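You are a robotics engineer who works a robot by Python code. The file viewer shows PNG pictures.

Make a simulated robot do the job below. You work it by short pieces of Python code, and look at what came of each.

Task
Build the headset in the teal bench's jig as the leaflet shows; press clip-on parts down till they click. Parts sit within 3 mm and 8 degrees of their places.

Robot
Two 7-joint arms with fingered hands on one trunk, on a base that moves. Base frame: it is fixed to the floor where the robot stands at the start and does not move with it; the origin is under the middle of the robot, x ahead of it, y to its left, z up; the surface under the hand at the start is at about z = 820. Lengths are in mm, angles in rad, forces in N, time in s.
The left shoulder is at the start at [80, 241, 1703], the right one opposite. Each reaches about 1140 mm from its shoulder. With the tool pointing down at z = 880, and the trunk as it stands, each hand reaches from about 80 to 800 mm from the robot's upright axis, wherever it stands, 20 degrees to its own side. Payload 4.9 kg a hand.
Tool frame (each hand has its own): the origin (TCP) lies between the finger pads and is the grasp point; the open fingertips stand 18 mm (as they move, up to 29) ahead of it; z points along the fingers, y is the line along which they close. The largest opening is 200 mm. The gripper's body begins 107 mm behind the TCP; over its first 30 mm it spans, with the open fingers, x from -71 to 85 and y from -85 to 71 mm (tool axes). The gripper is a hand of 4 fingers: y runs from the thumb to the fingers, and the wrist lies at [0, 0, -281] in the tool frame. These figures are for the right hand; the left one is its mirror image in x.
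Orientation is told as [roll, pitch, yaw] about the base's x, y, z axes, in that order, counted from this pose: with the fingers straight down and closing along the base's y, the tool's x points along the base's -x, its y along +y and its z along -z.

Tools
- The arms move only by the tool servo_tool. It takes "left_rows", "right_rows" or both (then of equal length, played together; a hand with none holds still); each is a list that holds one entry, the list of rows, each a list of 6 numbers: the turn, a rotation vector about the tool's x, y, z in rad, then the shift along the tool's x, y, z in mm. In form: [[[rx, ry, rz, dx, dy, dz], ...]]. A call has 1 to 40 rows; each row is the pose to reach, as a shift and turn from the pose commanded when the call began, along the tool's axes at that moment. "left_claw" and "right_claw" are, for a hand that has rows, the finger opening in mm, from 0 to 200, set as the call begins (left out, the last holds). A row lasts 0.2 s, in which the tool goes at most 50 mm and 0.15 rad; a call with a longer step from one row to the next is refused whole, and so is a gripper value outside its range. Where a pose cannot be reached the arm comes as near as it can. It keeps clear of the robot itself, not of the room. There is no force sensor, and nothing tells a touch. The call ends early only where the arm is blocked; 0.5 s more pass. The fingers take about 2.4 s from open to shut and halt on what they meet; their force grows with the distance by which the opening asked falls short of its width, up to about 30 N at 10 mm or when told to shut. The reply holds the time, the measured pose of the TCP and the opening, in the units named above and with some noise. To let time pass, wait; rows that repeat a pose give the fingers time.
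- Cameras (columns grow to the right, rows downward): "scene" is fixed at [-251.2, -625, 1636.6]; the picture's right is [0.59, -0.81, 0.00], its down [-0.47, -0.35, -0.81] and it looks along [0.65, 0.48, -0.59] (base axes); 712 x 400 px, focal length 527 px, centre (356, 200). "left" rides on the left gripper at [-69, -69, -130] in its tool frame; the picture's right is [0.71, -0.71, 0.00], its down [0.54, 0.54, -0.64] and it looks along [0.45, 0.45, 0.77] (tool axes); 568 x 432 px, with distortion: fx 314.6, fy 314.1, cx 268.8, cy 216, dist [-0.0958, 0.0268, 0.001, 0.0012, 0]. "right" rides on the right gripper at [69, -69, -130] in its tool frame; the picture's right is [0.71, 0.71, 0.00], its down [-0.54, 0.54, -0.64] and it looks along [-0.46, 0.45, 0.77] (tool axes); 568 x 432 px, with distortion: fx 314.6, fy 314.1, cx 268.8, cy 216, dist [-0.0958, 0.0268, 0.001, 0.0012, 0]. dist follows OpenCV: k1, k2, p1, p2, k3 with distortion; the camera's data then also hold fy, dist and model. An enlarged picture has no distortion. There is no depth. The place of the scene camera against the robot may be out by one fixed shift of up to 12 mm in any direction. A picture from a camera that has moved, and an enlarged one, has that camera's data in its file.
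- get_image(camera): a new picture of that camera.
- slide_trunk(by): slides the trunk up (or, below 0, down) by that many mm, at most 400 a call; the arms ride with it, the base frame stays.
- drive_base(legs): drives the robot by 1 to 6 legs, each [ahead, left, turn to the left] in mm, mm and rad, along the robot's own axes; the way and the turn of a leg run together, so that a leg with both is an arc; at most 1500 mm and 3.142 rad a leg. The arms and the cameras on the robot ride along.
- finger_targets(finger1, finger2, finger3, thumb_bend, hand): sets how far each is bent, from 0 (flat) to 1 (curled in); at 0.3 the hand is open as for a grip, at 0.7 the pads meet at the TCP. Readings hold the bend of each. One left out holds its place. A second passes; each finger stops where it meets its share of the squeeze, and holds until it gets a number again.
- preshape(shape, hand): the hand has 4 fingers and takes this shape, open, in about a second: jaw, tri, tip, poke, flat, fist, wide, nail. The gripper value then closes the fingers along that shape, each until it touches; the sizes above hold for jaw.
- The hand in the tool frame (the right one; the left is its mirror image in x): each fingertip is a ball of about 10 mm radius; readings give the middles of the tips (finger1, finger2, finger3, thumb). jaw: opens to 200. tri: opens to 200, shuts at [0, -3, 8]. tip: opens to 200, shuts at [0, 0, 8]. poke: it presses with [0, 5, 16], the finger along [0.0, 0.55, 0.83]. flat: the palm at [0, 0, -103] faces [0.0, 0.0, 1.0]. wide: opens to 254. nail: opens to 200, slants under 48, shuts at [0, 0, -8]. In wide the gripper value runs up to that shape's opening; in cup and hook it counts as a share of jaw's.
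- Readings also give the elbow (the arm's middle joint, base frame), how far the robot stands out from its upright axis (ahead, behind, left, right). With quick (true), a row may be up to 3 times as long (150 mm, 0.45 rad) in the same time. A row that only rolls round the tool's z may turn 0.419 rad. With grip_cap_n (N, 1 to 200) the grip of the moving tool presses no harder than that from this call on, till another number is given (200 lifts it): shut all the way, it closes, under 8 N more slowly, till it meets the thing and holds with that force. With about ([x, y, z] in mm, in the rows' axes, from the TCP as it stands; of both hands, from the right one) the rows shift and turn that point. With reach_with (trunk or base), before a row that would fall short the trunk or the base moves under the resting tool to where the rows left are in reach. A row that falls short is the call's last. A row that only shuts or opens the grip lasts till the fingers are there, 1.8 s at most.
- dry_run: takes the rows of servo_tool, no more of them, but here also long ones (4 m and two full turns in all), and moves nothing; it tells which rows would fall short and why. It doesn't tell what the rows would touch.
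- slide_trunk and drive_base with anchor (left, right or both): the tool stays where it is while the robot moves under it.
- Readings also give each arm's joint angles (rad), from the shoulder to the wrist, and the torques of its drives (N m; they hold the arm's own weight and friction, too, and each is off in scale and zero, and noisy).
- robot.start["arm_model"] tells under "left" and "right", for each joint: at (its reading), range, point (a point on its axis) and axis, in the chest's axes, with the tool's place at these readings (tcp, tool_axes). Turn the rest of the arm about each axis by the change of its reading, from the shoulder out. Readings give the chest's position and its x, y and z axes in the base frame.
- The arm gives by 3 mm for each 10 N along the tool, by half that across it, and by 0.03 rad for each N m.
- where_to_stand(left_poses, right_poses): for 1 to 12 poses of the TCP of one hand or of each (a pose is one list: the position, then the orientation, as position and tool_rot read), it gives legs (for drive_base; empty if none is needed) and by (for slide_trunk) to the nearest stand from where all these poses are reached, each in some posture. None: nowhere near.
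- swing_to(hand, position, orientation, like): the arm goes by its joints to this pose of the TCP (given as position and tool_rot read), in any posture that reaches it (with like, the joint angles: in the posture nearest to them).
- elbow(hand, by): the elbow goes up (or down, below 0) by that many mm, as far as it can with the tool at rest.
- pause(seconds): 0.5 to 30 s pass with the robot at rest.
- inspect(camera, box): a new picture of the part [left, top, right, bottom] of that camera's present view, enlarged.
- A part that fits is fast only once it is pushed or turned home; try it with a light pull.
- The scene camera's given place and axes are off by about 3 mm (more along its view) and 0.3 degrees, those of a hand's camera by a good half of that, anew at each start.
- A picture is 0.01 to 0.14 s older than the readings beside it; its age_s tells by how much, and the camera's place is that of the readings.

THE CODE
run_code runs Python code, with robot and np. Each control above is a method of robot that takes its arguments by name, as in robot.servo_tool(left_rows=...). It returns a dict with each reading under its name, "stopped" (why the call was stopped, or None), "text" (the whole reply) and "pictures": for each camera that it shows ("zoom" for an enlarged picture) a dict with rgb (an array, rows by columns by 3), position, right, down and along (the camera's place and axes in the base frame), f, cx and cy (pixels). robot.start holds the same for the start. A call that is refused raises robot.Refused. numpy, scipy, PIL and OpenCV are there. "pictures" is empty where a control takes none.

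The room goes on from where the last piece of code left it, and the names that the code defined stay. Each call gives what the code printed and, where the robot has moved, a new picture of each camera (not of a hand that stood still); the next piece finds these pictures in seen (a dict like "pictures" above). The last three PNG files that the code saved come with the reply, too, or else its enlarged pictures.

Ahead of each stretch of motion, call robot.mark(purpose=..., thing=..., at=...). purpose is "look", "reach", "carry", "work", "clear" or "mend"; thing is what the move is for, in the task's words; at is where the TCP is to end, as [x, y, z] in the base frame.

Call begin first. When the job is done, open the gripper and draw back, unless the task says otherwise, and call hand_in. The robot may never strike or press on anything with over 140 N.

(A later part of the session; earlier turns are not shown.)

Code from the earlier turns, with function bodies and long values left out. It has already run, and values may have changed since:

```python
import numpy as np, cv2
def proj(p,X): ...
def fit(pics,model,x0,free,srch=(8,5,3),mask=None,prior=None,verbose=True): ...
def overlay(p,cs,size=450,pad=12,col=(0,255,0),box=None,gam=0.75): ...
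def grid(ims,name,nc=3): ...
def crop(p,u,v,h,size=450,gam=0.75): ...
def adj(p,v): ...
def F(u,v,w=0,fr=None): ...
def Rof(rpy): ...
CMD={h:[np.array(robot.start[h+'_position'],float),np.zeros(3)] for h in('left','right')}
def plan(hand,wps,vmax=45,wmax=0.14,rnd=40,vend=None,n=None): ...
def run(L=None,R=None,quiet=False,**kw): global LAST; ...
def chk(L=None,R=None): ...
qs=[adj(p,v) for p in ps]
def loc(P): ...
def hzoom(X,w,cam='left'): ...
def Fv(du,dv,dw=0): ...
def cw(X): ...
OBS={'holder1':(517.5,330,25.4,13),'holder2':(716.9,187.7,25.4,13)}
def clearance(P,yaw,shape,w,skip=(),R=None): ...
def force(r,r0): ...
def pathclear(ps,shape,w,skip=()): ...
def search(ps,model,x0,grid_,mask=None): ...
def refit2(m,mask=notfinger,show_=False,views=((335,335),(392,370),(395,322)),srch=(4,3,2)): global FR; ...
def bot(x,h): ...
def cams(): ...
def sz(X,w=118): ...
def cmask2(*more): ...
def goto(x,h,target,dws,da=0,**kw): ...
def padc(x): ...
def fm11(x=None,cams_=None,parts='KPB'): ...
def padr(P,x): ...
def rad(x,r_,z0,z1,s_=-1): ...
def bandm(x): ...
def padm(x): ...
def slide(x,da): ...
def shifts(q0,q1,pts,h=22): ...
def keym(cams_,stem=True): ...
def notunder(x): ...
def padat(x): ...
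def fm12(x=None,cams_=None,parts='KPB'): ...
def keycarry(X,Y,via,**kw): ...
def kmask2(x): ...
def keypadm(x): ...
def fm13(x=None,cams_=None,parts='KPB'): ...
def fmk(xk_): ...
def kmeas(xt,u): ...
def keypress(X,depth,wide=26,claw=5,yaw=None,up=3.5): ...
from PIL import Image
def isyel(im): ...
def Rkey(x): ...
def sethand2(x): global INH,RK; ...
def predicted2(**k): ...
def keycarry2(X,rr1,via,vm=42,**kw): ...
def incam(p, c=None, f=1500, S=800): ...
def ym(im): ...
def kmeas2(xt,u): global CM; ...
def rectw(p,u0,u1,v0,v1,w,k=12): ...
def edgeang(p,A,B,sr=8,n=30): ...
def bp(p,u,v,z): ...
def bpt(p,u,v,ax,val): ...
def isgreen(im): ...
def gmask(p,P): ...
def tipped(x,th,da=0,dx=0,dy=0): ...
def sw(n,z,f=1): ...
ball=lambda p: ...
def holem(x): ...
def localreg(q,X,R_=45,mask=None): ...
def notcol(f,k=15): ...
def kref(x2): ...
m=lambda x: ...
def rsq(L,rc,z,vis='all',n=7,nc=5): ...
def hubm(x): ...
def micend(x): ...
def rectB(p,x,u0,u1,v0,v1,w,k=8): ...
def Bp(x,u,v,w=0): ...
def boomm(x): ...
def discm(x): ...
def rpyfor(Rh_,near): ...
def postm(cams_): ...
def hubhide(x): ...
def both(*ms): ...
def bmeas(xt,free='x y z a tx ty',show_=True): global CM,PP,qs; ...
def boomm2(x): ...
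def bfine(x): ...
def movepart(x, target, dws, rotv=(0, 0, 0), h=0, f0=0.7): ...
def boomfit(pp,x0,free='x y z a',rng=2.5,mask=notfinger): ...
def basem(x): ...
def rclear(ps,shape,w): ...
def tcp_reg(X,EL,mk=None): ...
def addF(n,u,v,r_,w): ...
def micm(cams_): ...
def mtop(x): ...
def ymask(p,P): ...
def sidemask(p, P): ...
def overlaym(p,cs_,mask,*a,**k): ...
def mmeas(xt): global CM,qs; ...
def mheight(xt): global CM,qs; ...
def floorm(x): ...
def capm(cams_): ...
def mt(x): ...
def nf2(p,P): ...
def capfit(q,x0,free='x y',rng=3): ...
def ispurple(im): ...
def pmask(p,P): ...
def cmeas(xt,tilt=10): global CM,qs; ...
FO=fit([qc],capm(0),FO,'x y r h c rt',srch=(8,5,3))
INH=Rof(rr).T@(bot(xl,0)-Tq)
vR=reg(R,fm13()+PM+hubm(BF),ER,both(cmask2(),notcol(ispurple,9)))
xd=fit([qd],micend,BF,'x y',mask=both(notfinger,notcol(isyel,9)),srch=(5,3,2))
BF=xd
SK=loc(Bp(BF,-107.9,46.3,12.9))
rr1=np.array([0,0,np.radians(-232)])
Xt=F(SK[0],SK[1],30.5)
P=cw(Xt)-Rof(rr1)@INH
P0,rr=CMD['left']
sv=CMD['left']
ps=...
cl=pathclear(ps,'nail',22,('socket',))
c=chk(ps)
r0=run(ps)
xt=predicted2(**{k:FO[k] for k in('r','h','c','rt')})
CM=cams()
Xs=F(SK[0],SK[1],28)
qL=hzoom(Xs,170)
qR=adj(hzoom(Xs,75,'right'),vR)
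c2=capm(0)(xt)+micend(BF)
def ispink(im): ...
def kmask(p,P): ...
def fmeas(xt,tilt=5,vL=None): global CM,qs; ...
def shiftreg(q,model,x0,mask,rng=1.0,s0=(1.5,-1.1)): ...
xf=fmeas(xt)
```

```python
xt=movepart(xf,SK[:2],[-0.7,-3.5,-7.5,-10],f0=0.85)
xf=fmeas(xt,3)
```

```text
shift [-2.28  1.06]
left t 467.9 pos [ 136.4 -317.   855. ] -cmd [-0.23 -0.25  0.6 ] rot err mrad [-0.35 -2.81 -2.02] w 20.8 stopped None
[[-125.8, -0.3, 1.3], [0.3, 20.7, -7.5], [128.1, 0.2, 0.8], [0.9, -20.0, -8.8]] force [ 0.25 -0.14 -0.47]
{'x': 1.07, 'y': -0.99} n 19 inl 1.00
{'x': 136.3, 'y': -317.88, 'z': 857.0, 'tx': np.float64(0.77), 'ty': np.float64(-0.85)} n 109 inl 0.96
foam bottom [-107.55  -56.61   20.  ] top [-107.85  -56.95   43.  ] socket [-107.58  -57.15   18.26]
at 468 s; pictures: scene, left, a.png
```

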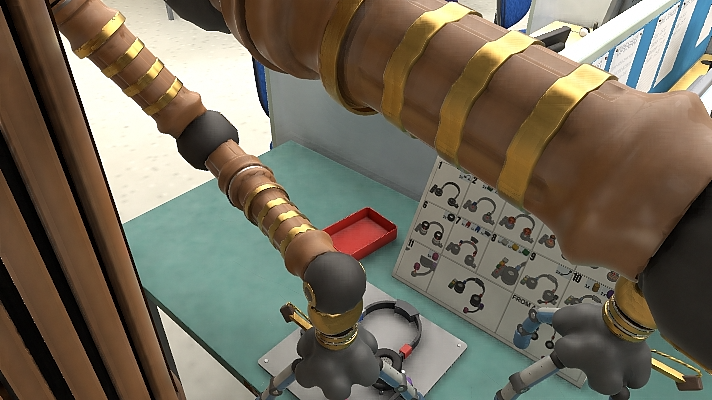

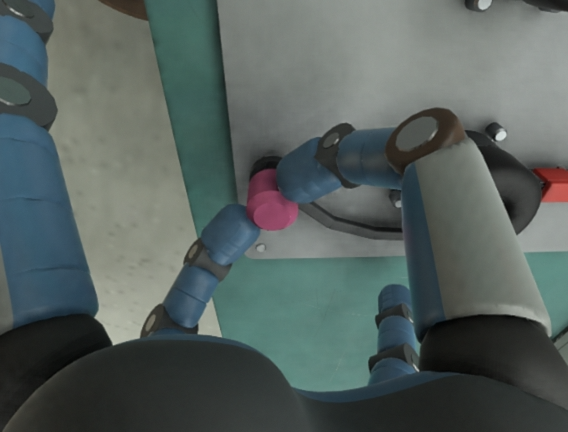

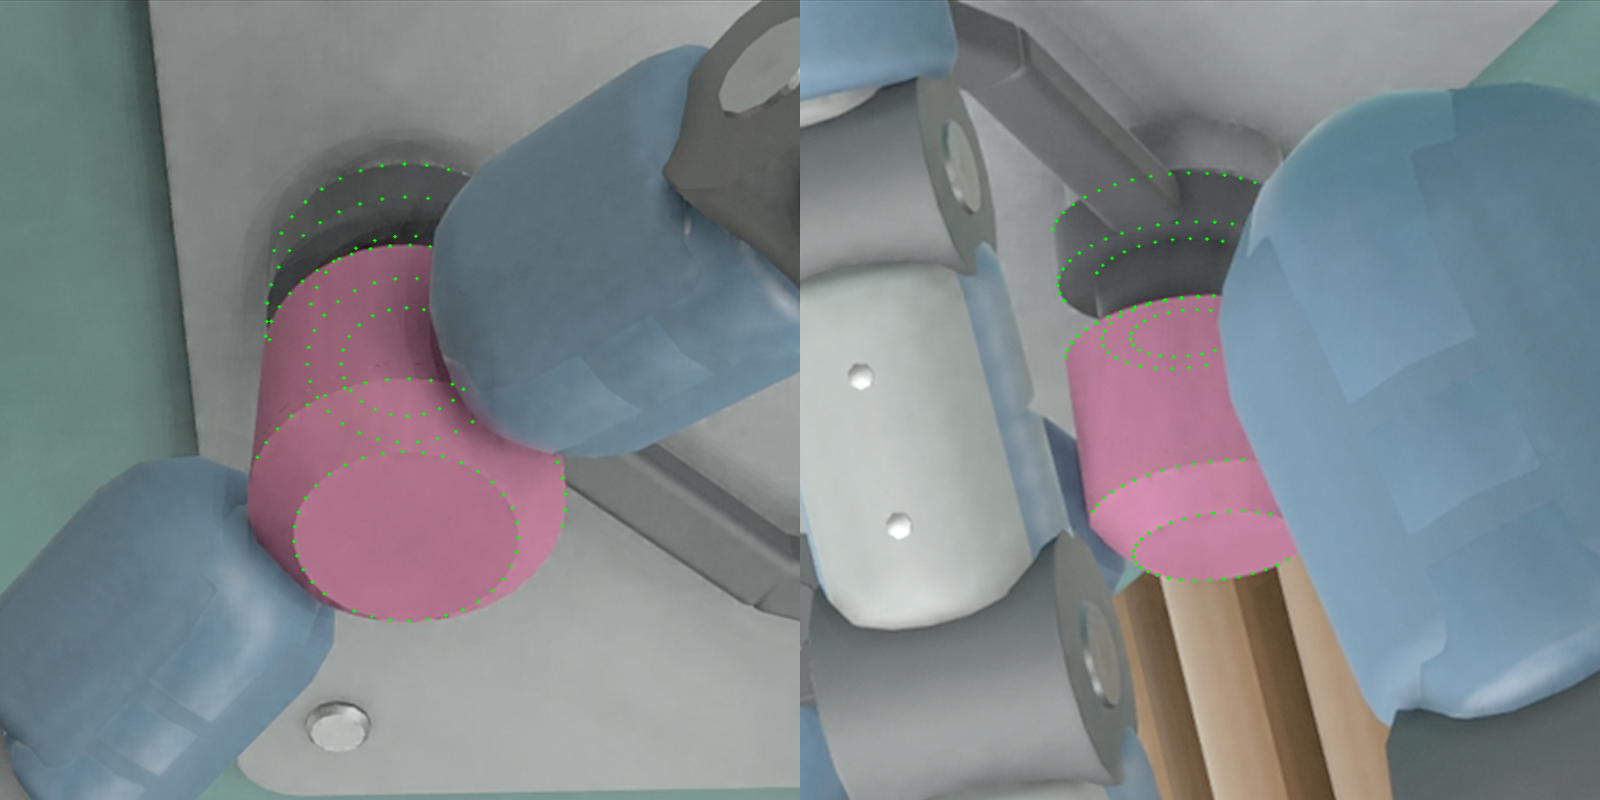

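```python
xt=movepart(xf,(SK[0],SK[1]+0.05),[-1,-3.3,-5.8],f0=0.85)
xf=fmeas(xt,3)
```

```text
shift [-0.04 -0.5 ]
left t 468.9 pos [ 135.5 -317.1  850.7] -cmd [-1.04  0.14  2.1 ] rot err mrad [-1.58 -1.23 -2.02] w 20.8 stopped None
[[-125.8, -0.3, 1.3], [0.3, 20.7, -7.5], [128.1, 0.2, 0.8], [0.9, -20.0, -8.8]] force [ 0.05 -0.39  0.11]
{'x': 1.62, 'y': -1.48} n 15 inl 0.93
{'x': 135.61, 'y': -318.35, 'z': 851.38, 'tx': np.float64(-0.22), 'ty': np.float64(-1.94)} n 106 inl 0.94
foam bottom [-107.94  -57.32   14.38] top [-108.72  -57.32   37.37] socket [-107.58  -57.15   18.26]
at 469 s; pictures: scene, left, a.png
```

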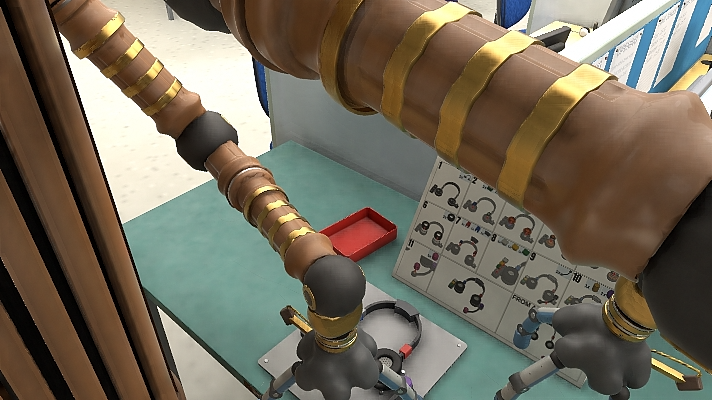

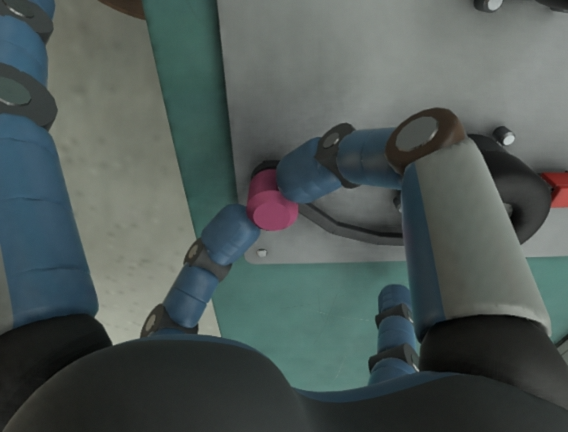

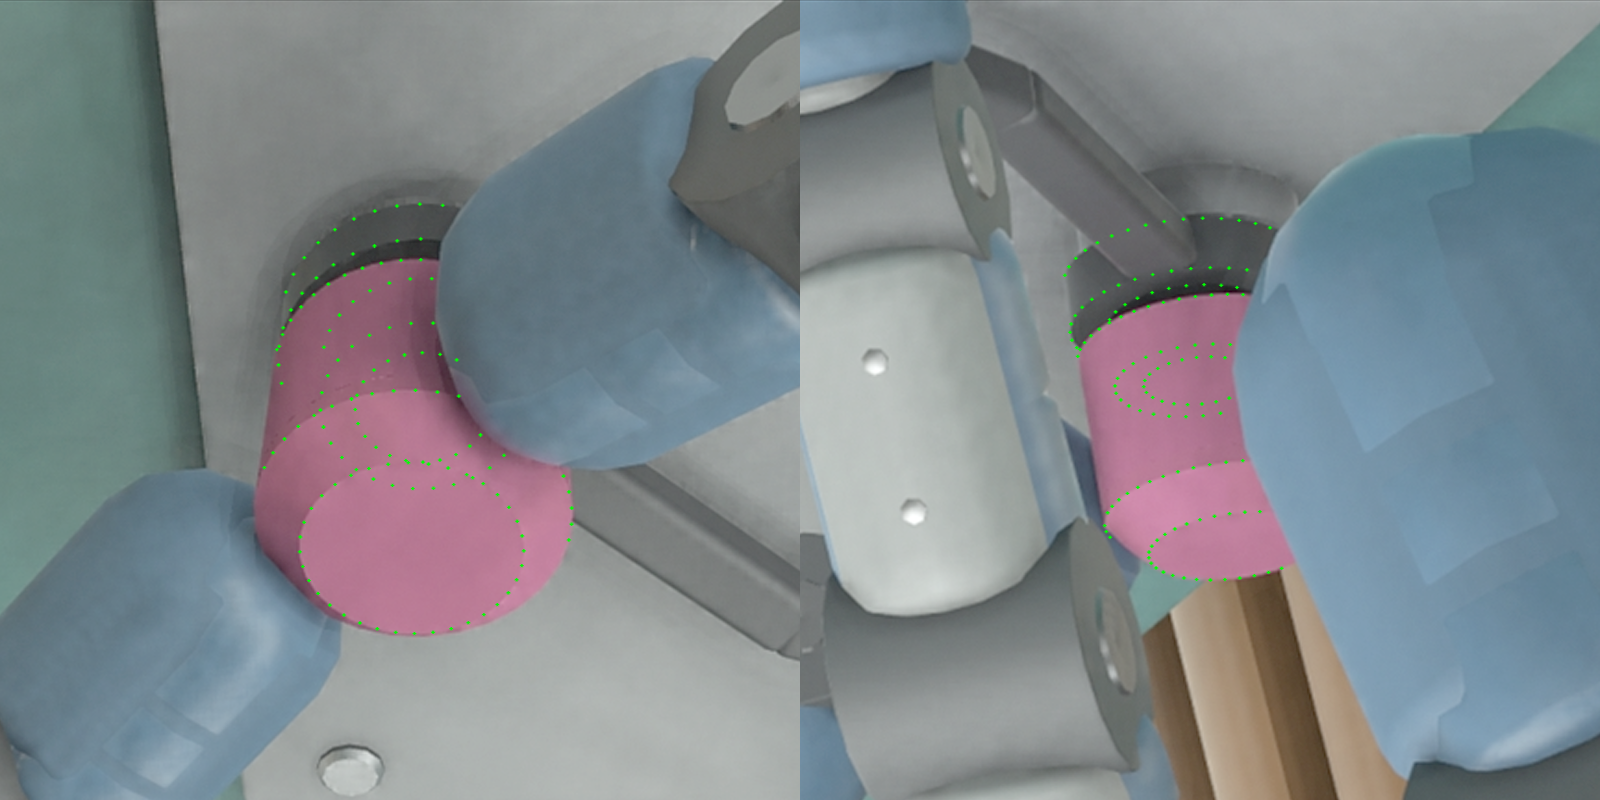

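```python
robot.mark(purpose='work',thing='foam',at=[float(v) for v in cw(F(SK[0],SK[1],20.5))])
P0,rr=CMD['left']; PC=P0+Fv(0.5,0.1,0)
r=run([(PC+[0,0,-d_],rr) for d_ in(0.7,1.6,3,5,7.5,9.5)],left_claw=0,grip_cap_n=8); print(r['left_fingertips'],force(r,r0))
xt=dict(xf); xt.update(zip('xyz',F(SK[0],SK[1],11.5))); xf=fmeas(xt,3)
```

```text
left t 470.3 pos [ 135.3 -318.2  843.5] -cmd [-1.75 -1.    4.4 ] rot err mrad [-0.35 -2.81 -2.02] w 21.9 stopped None
[[-115.2, 0.0, 5.7], [0.3, 18.4, -9.4], [116.2, 0.5, 5.5], [-0.4, -19.5, -9.2]] [-0.5   0.63  4.02]
{'x': 0.57, 'y': -1.06} n 12 inl 0.83
{'x': 136.79, 'y': -318.34, 'z': 848.3, 'tx': np.float64(-0.05), 'ty': np.float64(-0.15)} n 110 inl 0.87
foam bottom [-107.13  -57.19   11.3 ] top [-107.2   -57.18   34.3 ] socket [-107.58  -57.15   18.26]
at 470 s; pictures: scene, left, a.png
```

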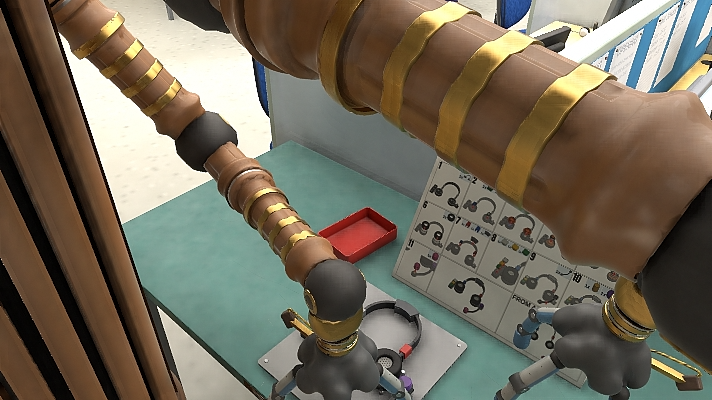

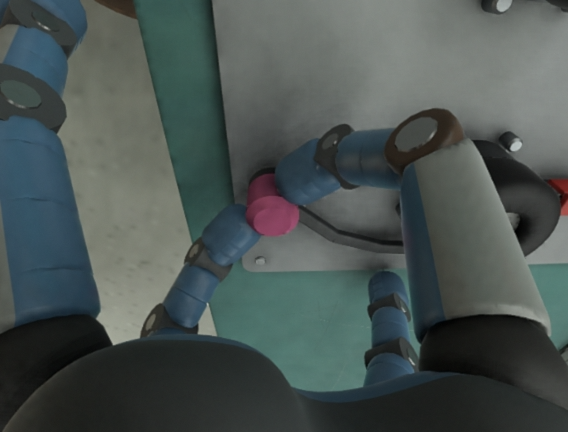

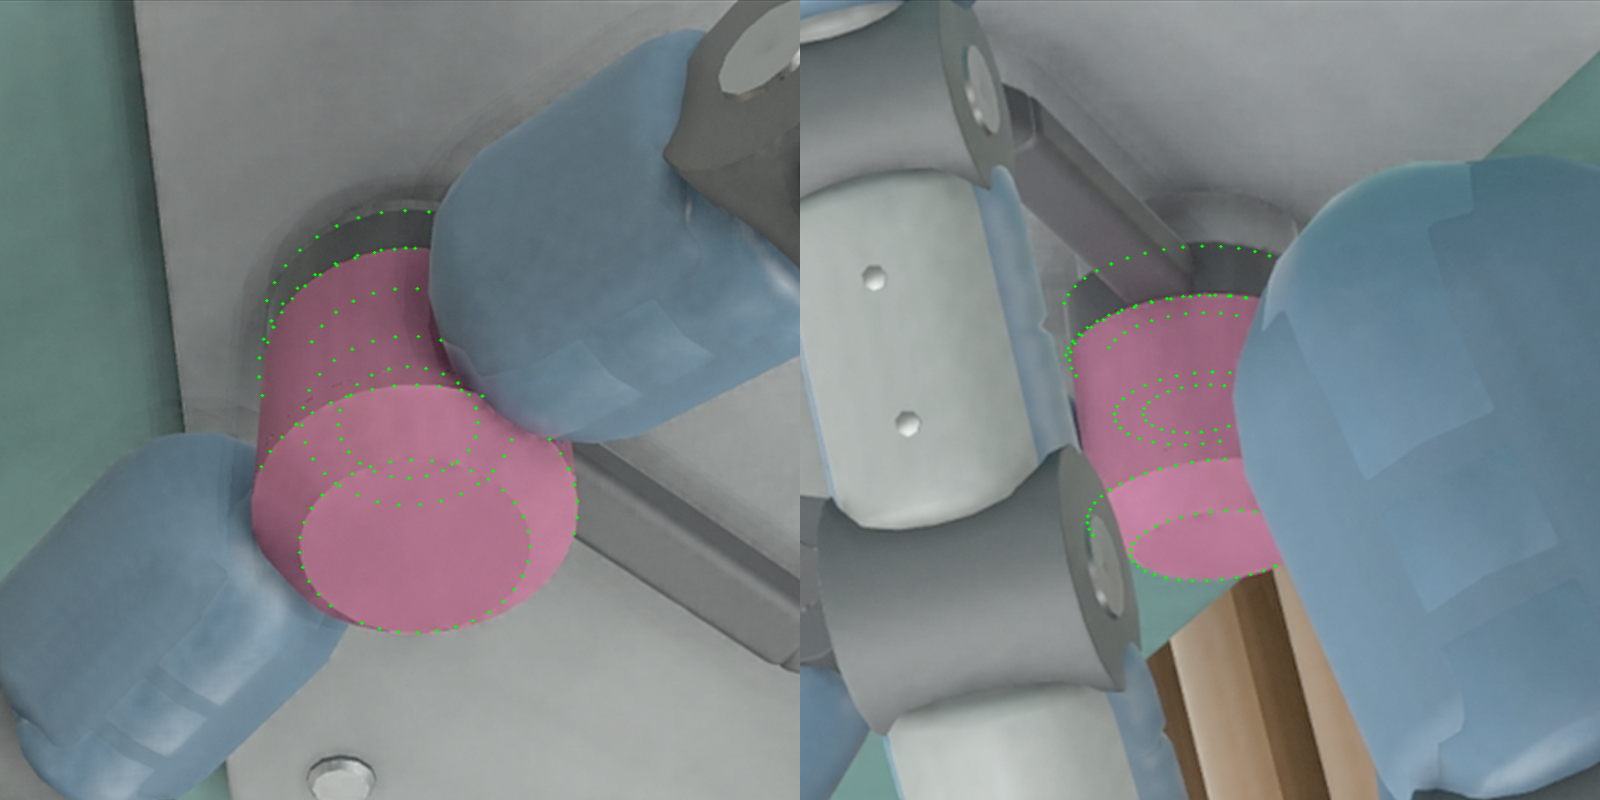

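```python
qA=[adj(hzoom(F(-108,-58,12),75,'right'),vR),adj(hzoom(F(0,-100,12),90,'right'),vR),sz(F(0,-104,15),70)]
P0,rr=CMD['left']
r=run([(P0+[0,0,d_],rr) for d_ in(2.5,5,6.5)]); print(r['left_fingertips'],force(r,r0))
qB=[adj(hzoom(F(-108,-58,12),75,'right'),vR),adj(hzoom(F(0,-100,12),90,'right'),vR),sz(F(0,-104,15),70)]
print(shifts(qA[0],qB[0],dict(foam_edge=F(-102,-69,11.3),disc=F(-108,-70,5.4),arm=F(-85,-80,8))))
print(shifts(qA[1],qB[1],dict(base=F(-12,-117,3),hub=F(-11,-114,16),cup=F(-24,-78,17),pin=F(25.7,-81,6))))
grid([crop(q_,*proj(q_,X_),h_,560) for Q in(qA,qB) for q_,X_,h_ in zip(Q,(F(-108,-58,12),F(0,-100,12),F(0,-104,15)),(200,200,190))],'a.png',3)
```

```text
left t 471.4 pos [ 135.1 -318.1  847.9] -cmd [-1.95 -0.9   2.3 ] rot err mrad [-1.58 -1.23 -2.02] w 19.9 stopped None
[[-115.2, 0.0, 5.7], [-0.3, 18.9, -8.3], [116.2, 0.5, 5.5], [1.0, -20.3, -7.9]] [ 0.32 -0.2  -0.86]
{'foam_edge': (np.float64(0.81), np.float64(-1.52), 0.9), 'disc': (np.float64(-1.37), np.float64(0.11), 0.95), 'arm': (np.float64(-0.64), np.float64(-1.34), 0.96)}
{'base': (np.float64(-0.37), np.float64(-1.53), 0.96), 'hub': (np.float64(-0.47), np.float64(-1.65), 0.98), 'cup': (np.float64(-0.18), np.float64(-1.73), 0.99), 'pin': (np.float64(0.06), np.float64(0.0), 1.0)}
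at 471 s; pictures: scene, left, a.png
```

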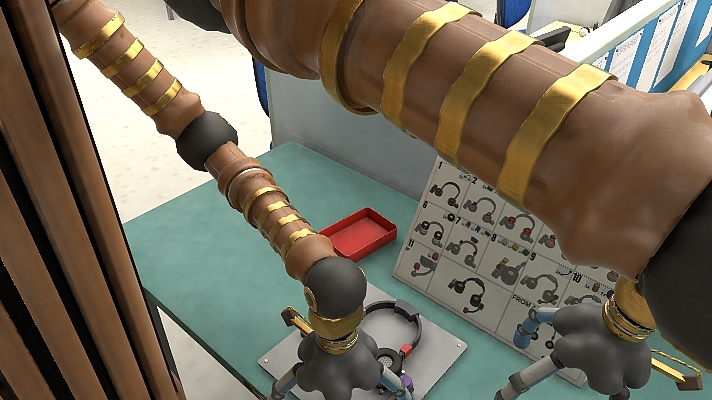

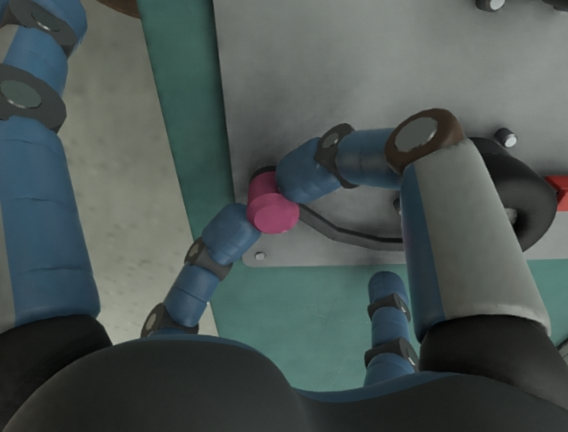

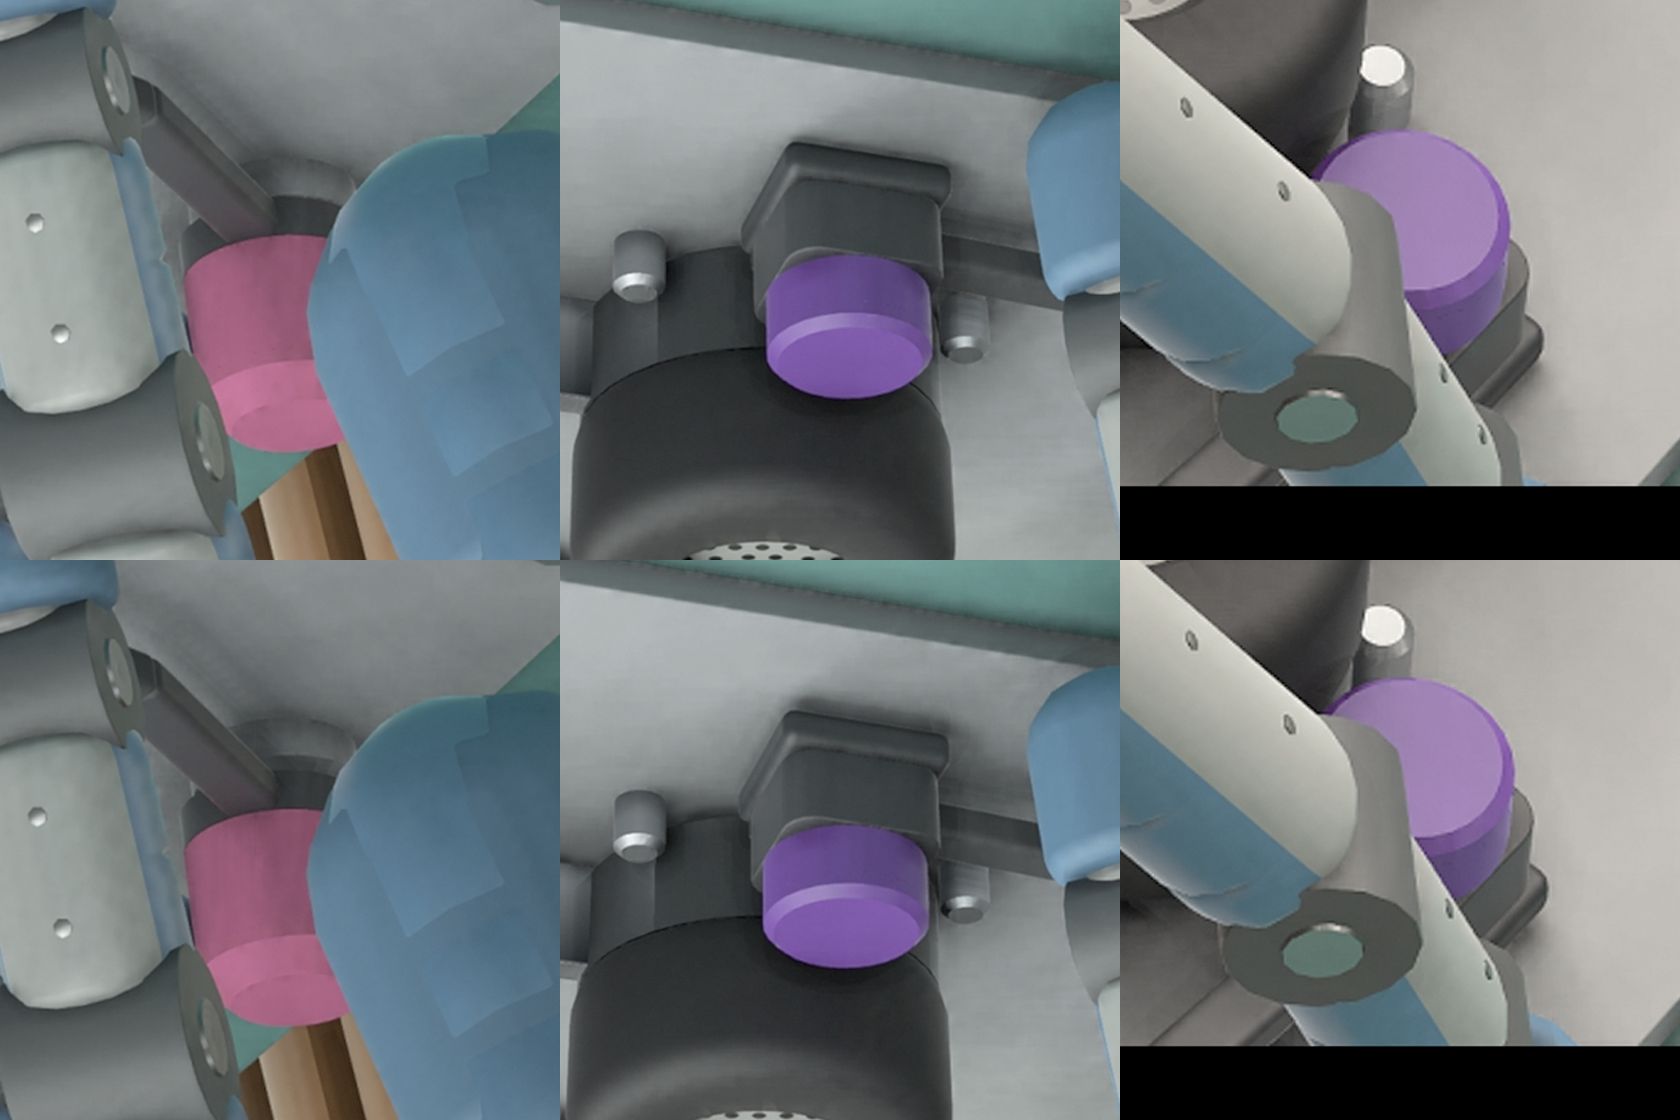

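```python
P0,rr=CMD['left']
r=run([(P0+[0,0,-2.6],rr),(P0+[0,0,-4.2],rr)],quiet=True); print(force(r,r0)); P0,rr=CMD['left']
Pe=np.array([215.,-120.,1010.])
robot.mark(purpose='clear',thing='foam',at=[float(v) for v in Pe])
ps=[(P0+[0,0,d_],rr) for d_ in(0,0.8,6,18)]; sv=CMD['left']; CMD['left']=list(ps[-1])
ps+=plan('left',[(P0+[0,4,95],rr),(Pe,rr)],vmax=42,rnd=45); CMD['left']=sv
print(pathclear(ps,'nail',46,('socket',)),chk(ps)[:22])
r=run(ps,left_claw=46,grip_cap_n=20); print(r['left_fingertips'])
CM=cams(); refit2(lambda x:fm13(x,CM[1:]),cmask2(),True)
a=robot.get_image(camera='scene'); Image.fromarray(a['pictures']['scene']['rgb']).resize((1424,800)).save('a.png')
q=hzoom(F(0,0,15),330); Image.fromarray((255*(q['rgb']/255.)**0.7).astype(np.uint8)).resize((1136,864)).save('c.png')
```

```text
[-0.16  0.04  0.78]
[(19.0, 'post'), (19.0, 'post'), (19.0, 'post'), (20.0, 'post'), (24.0, 'post'), (47.0, 'post'), (64.0, 'stackR'), (62.0, 'column'), (57.0, 'column'), (58.0, 'column'), (64.0, 'column'), (70.0, 'column'), (74.0, 'column')] every row is in reach

left t 477.1 pos [ 213.2 -121.  1009.5] -cmd [-1.8 -1.  -0.5] rot err mrad [ 0.35  2.81 -1.02] w 46.9 stopped None
[[-144.0, 0.9, -11.1], [-0.8, 32.1, -7.3], [146.2, -0.1, -13.4], [-0.1, -32.9, -8.0]]
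{'x': 249.45, 'y': -272.88, 'a': np.float64(-5.92)} n 489 inl 0.83
at 477 s; pictures: scene, left, b.png, a.png, c.png
```

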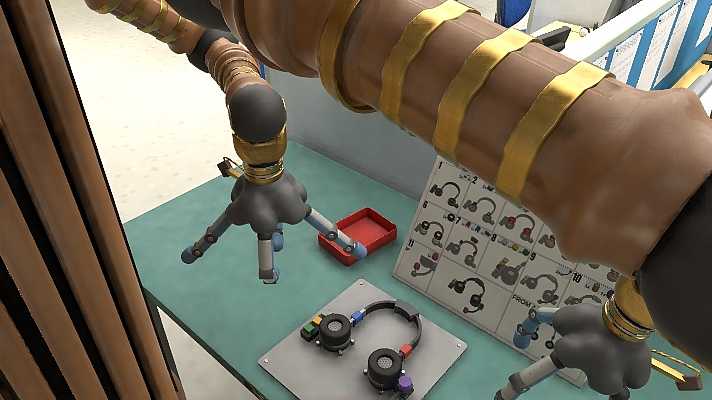

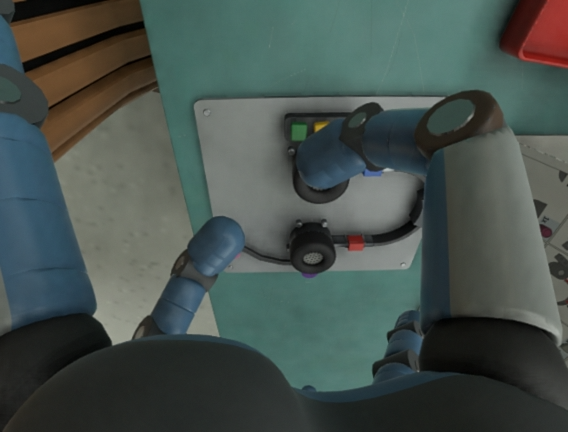

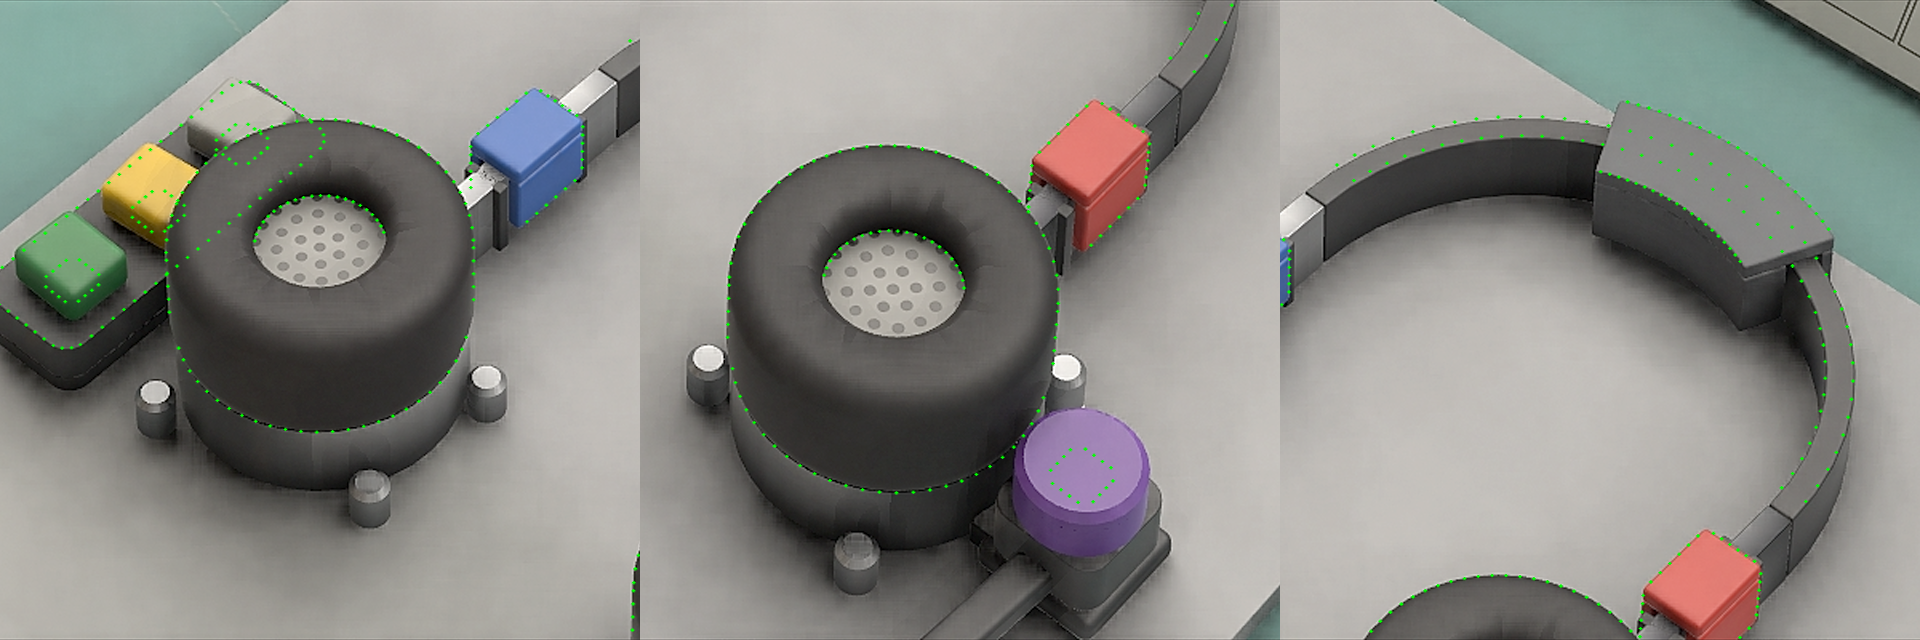

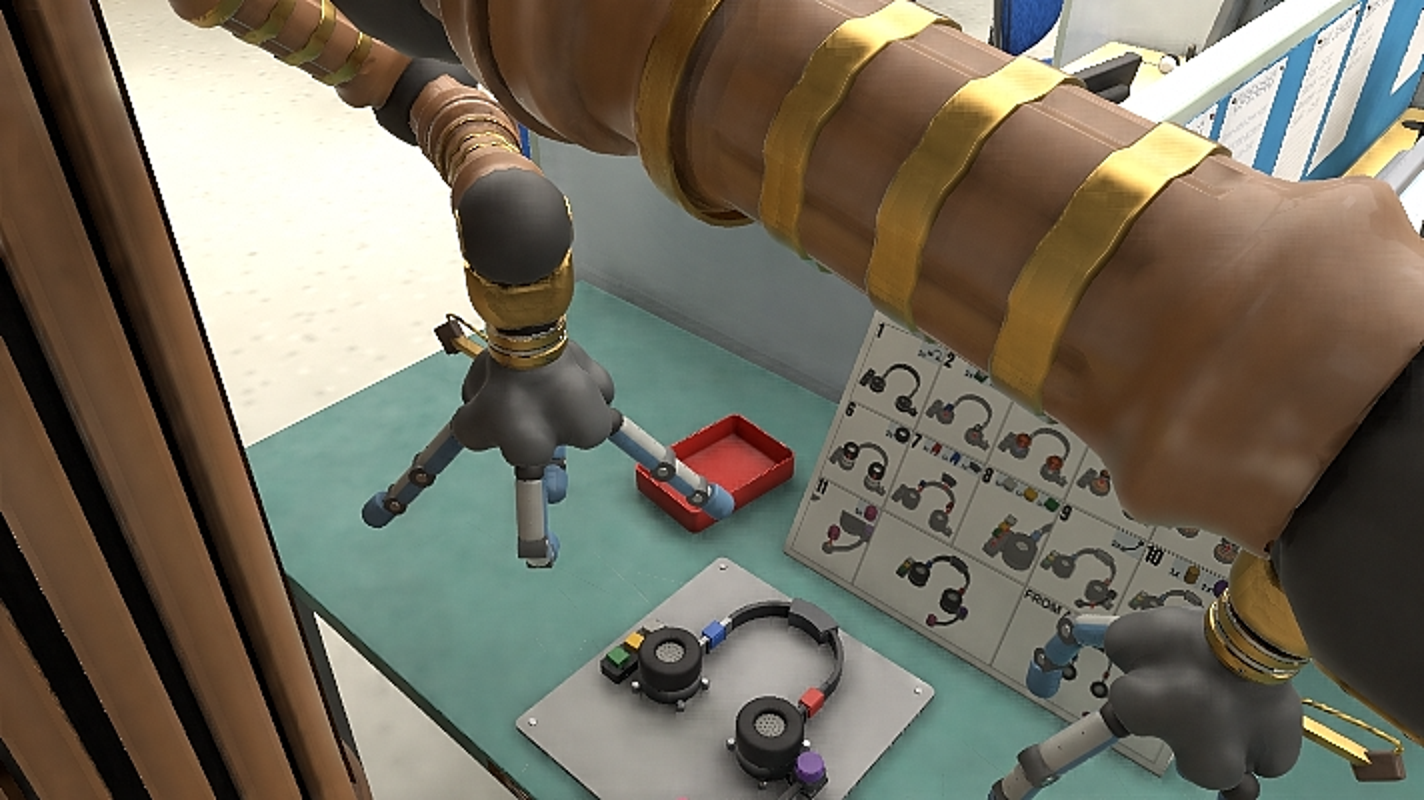

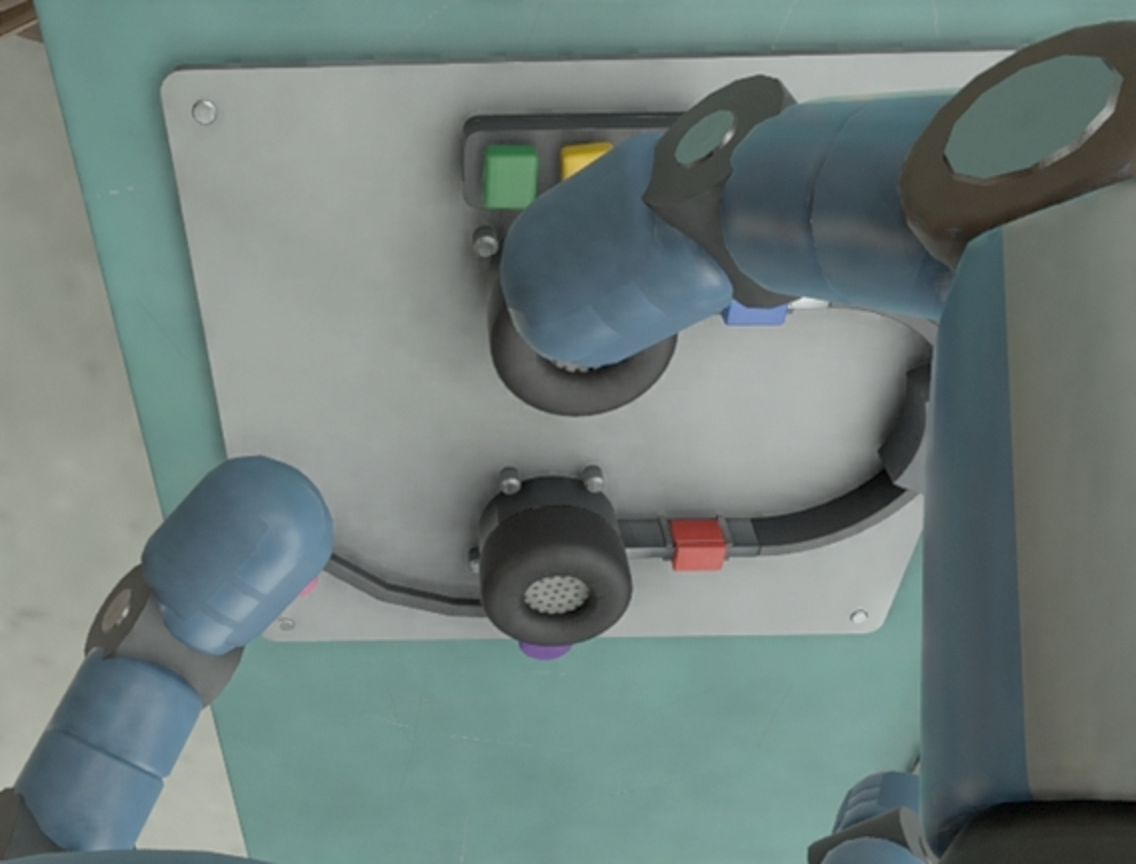

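```python
r = robot.get_image(camera="scene")
from PIL import Image
p = r["pictures"]["scene"]
Image.fromarray(p["rgb"]).resize((1424,800), Image.LANCZOS).save("/tmp/final_scene.png")
print(r["text"][:1500])
```

```text
taken
at 477 s; pictures: final_scene.png
```

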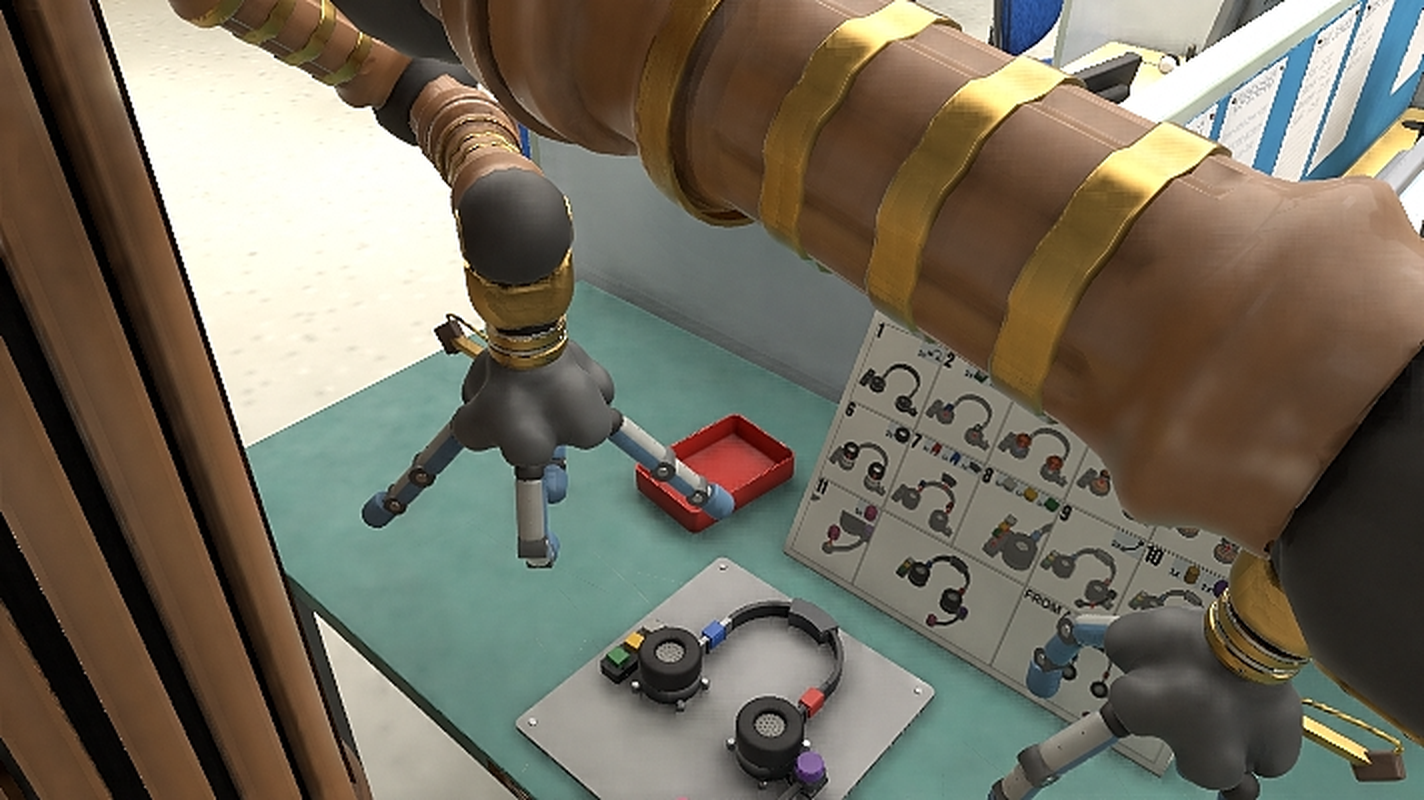

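Request:
hand_in()

```text
Handed in.
```

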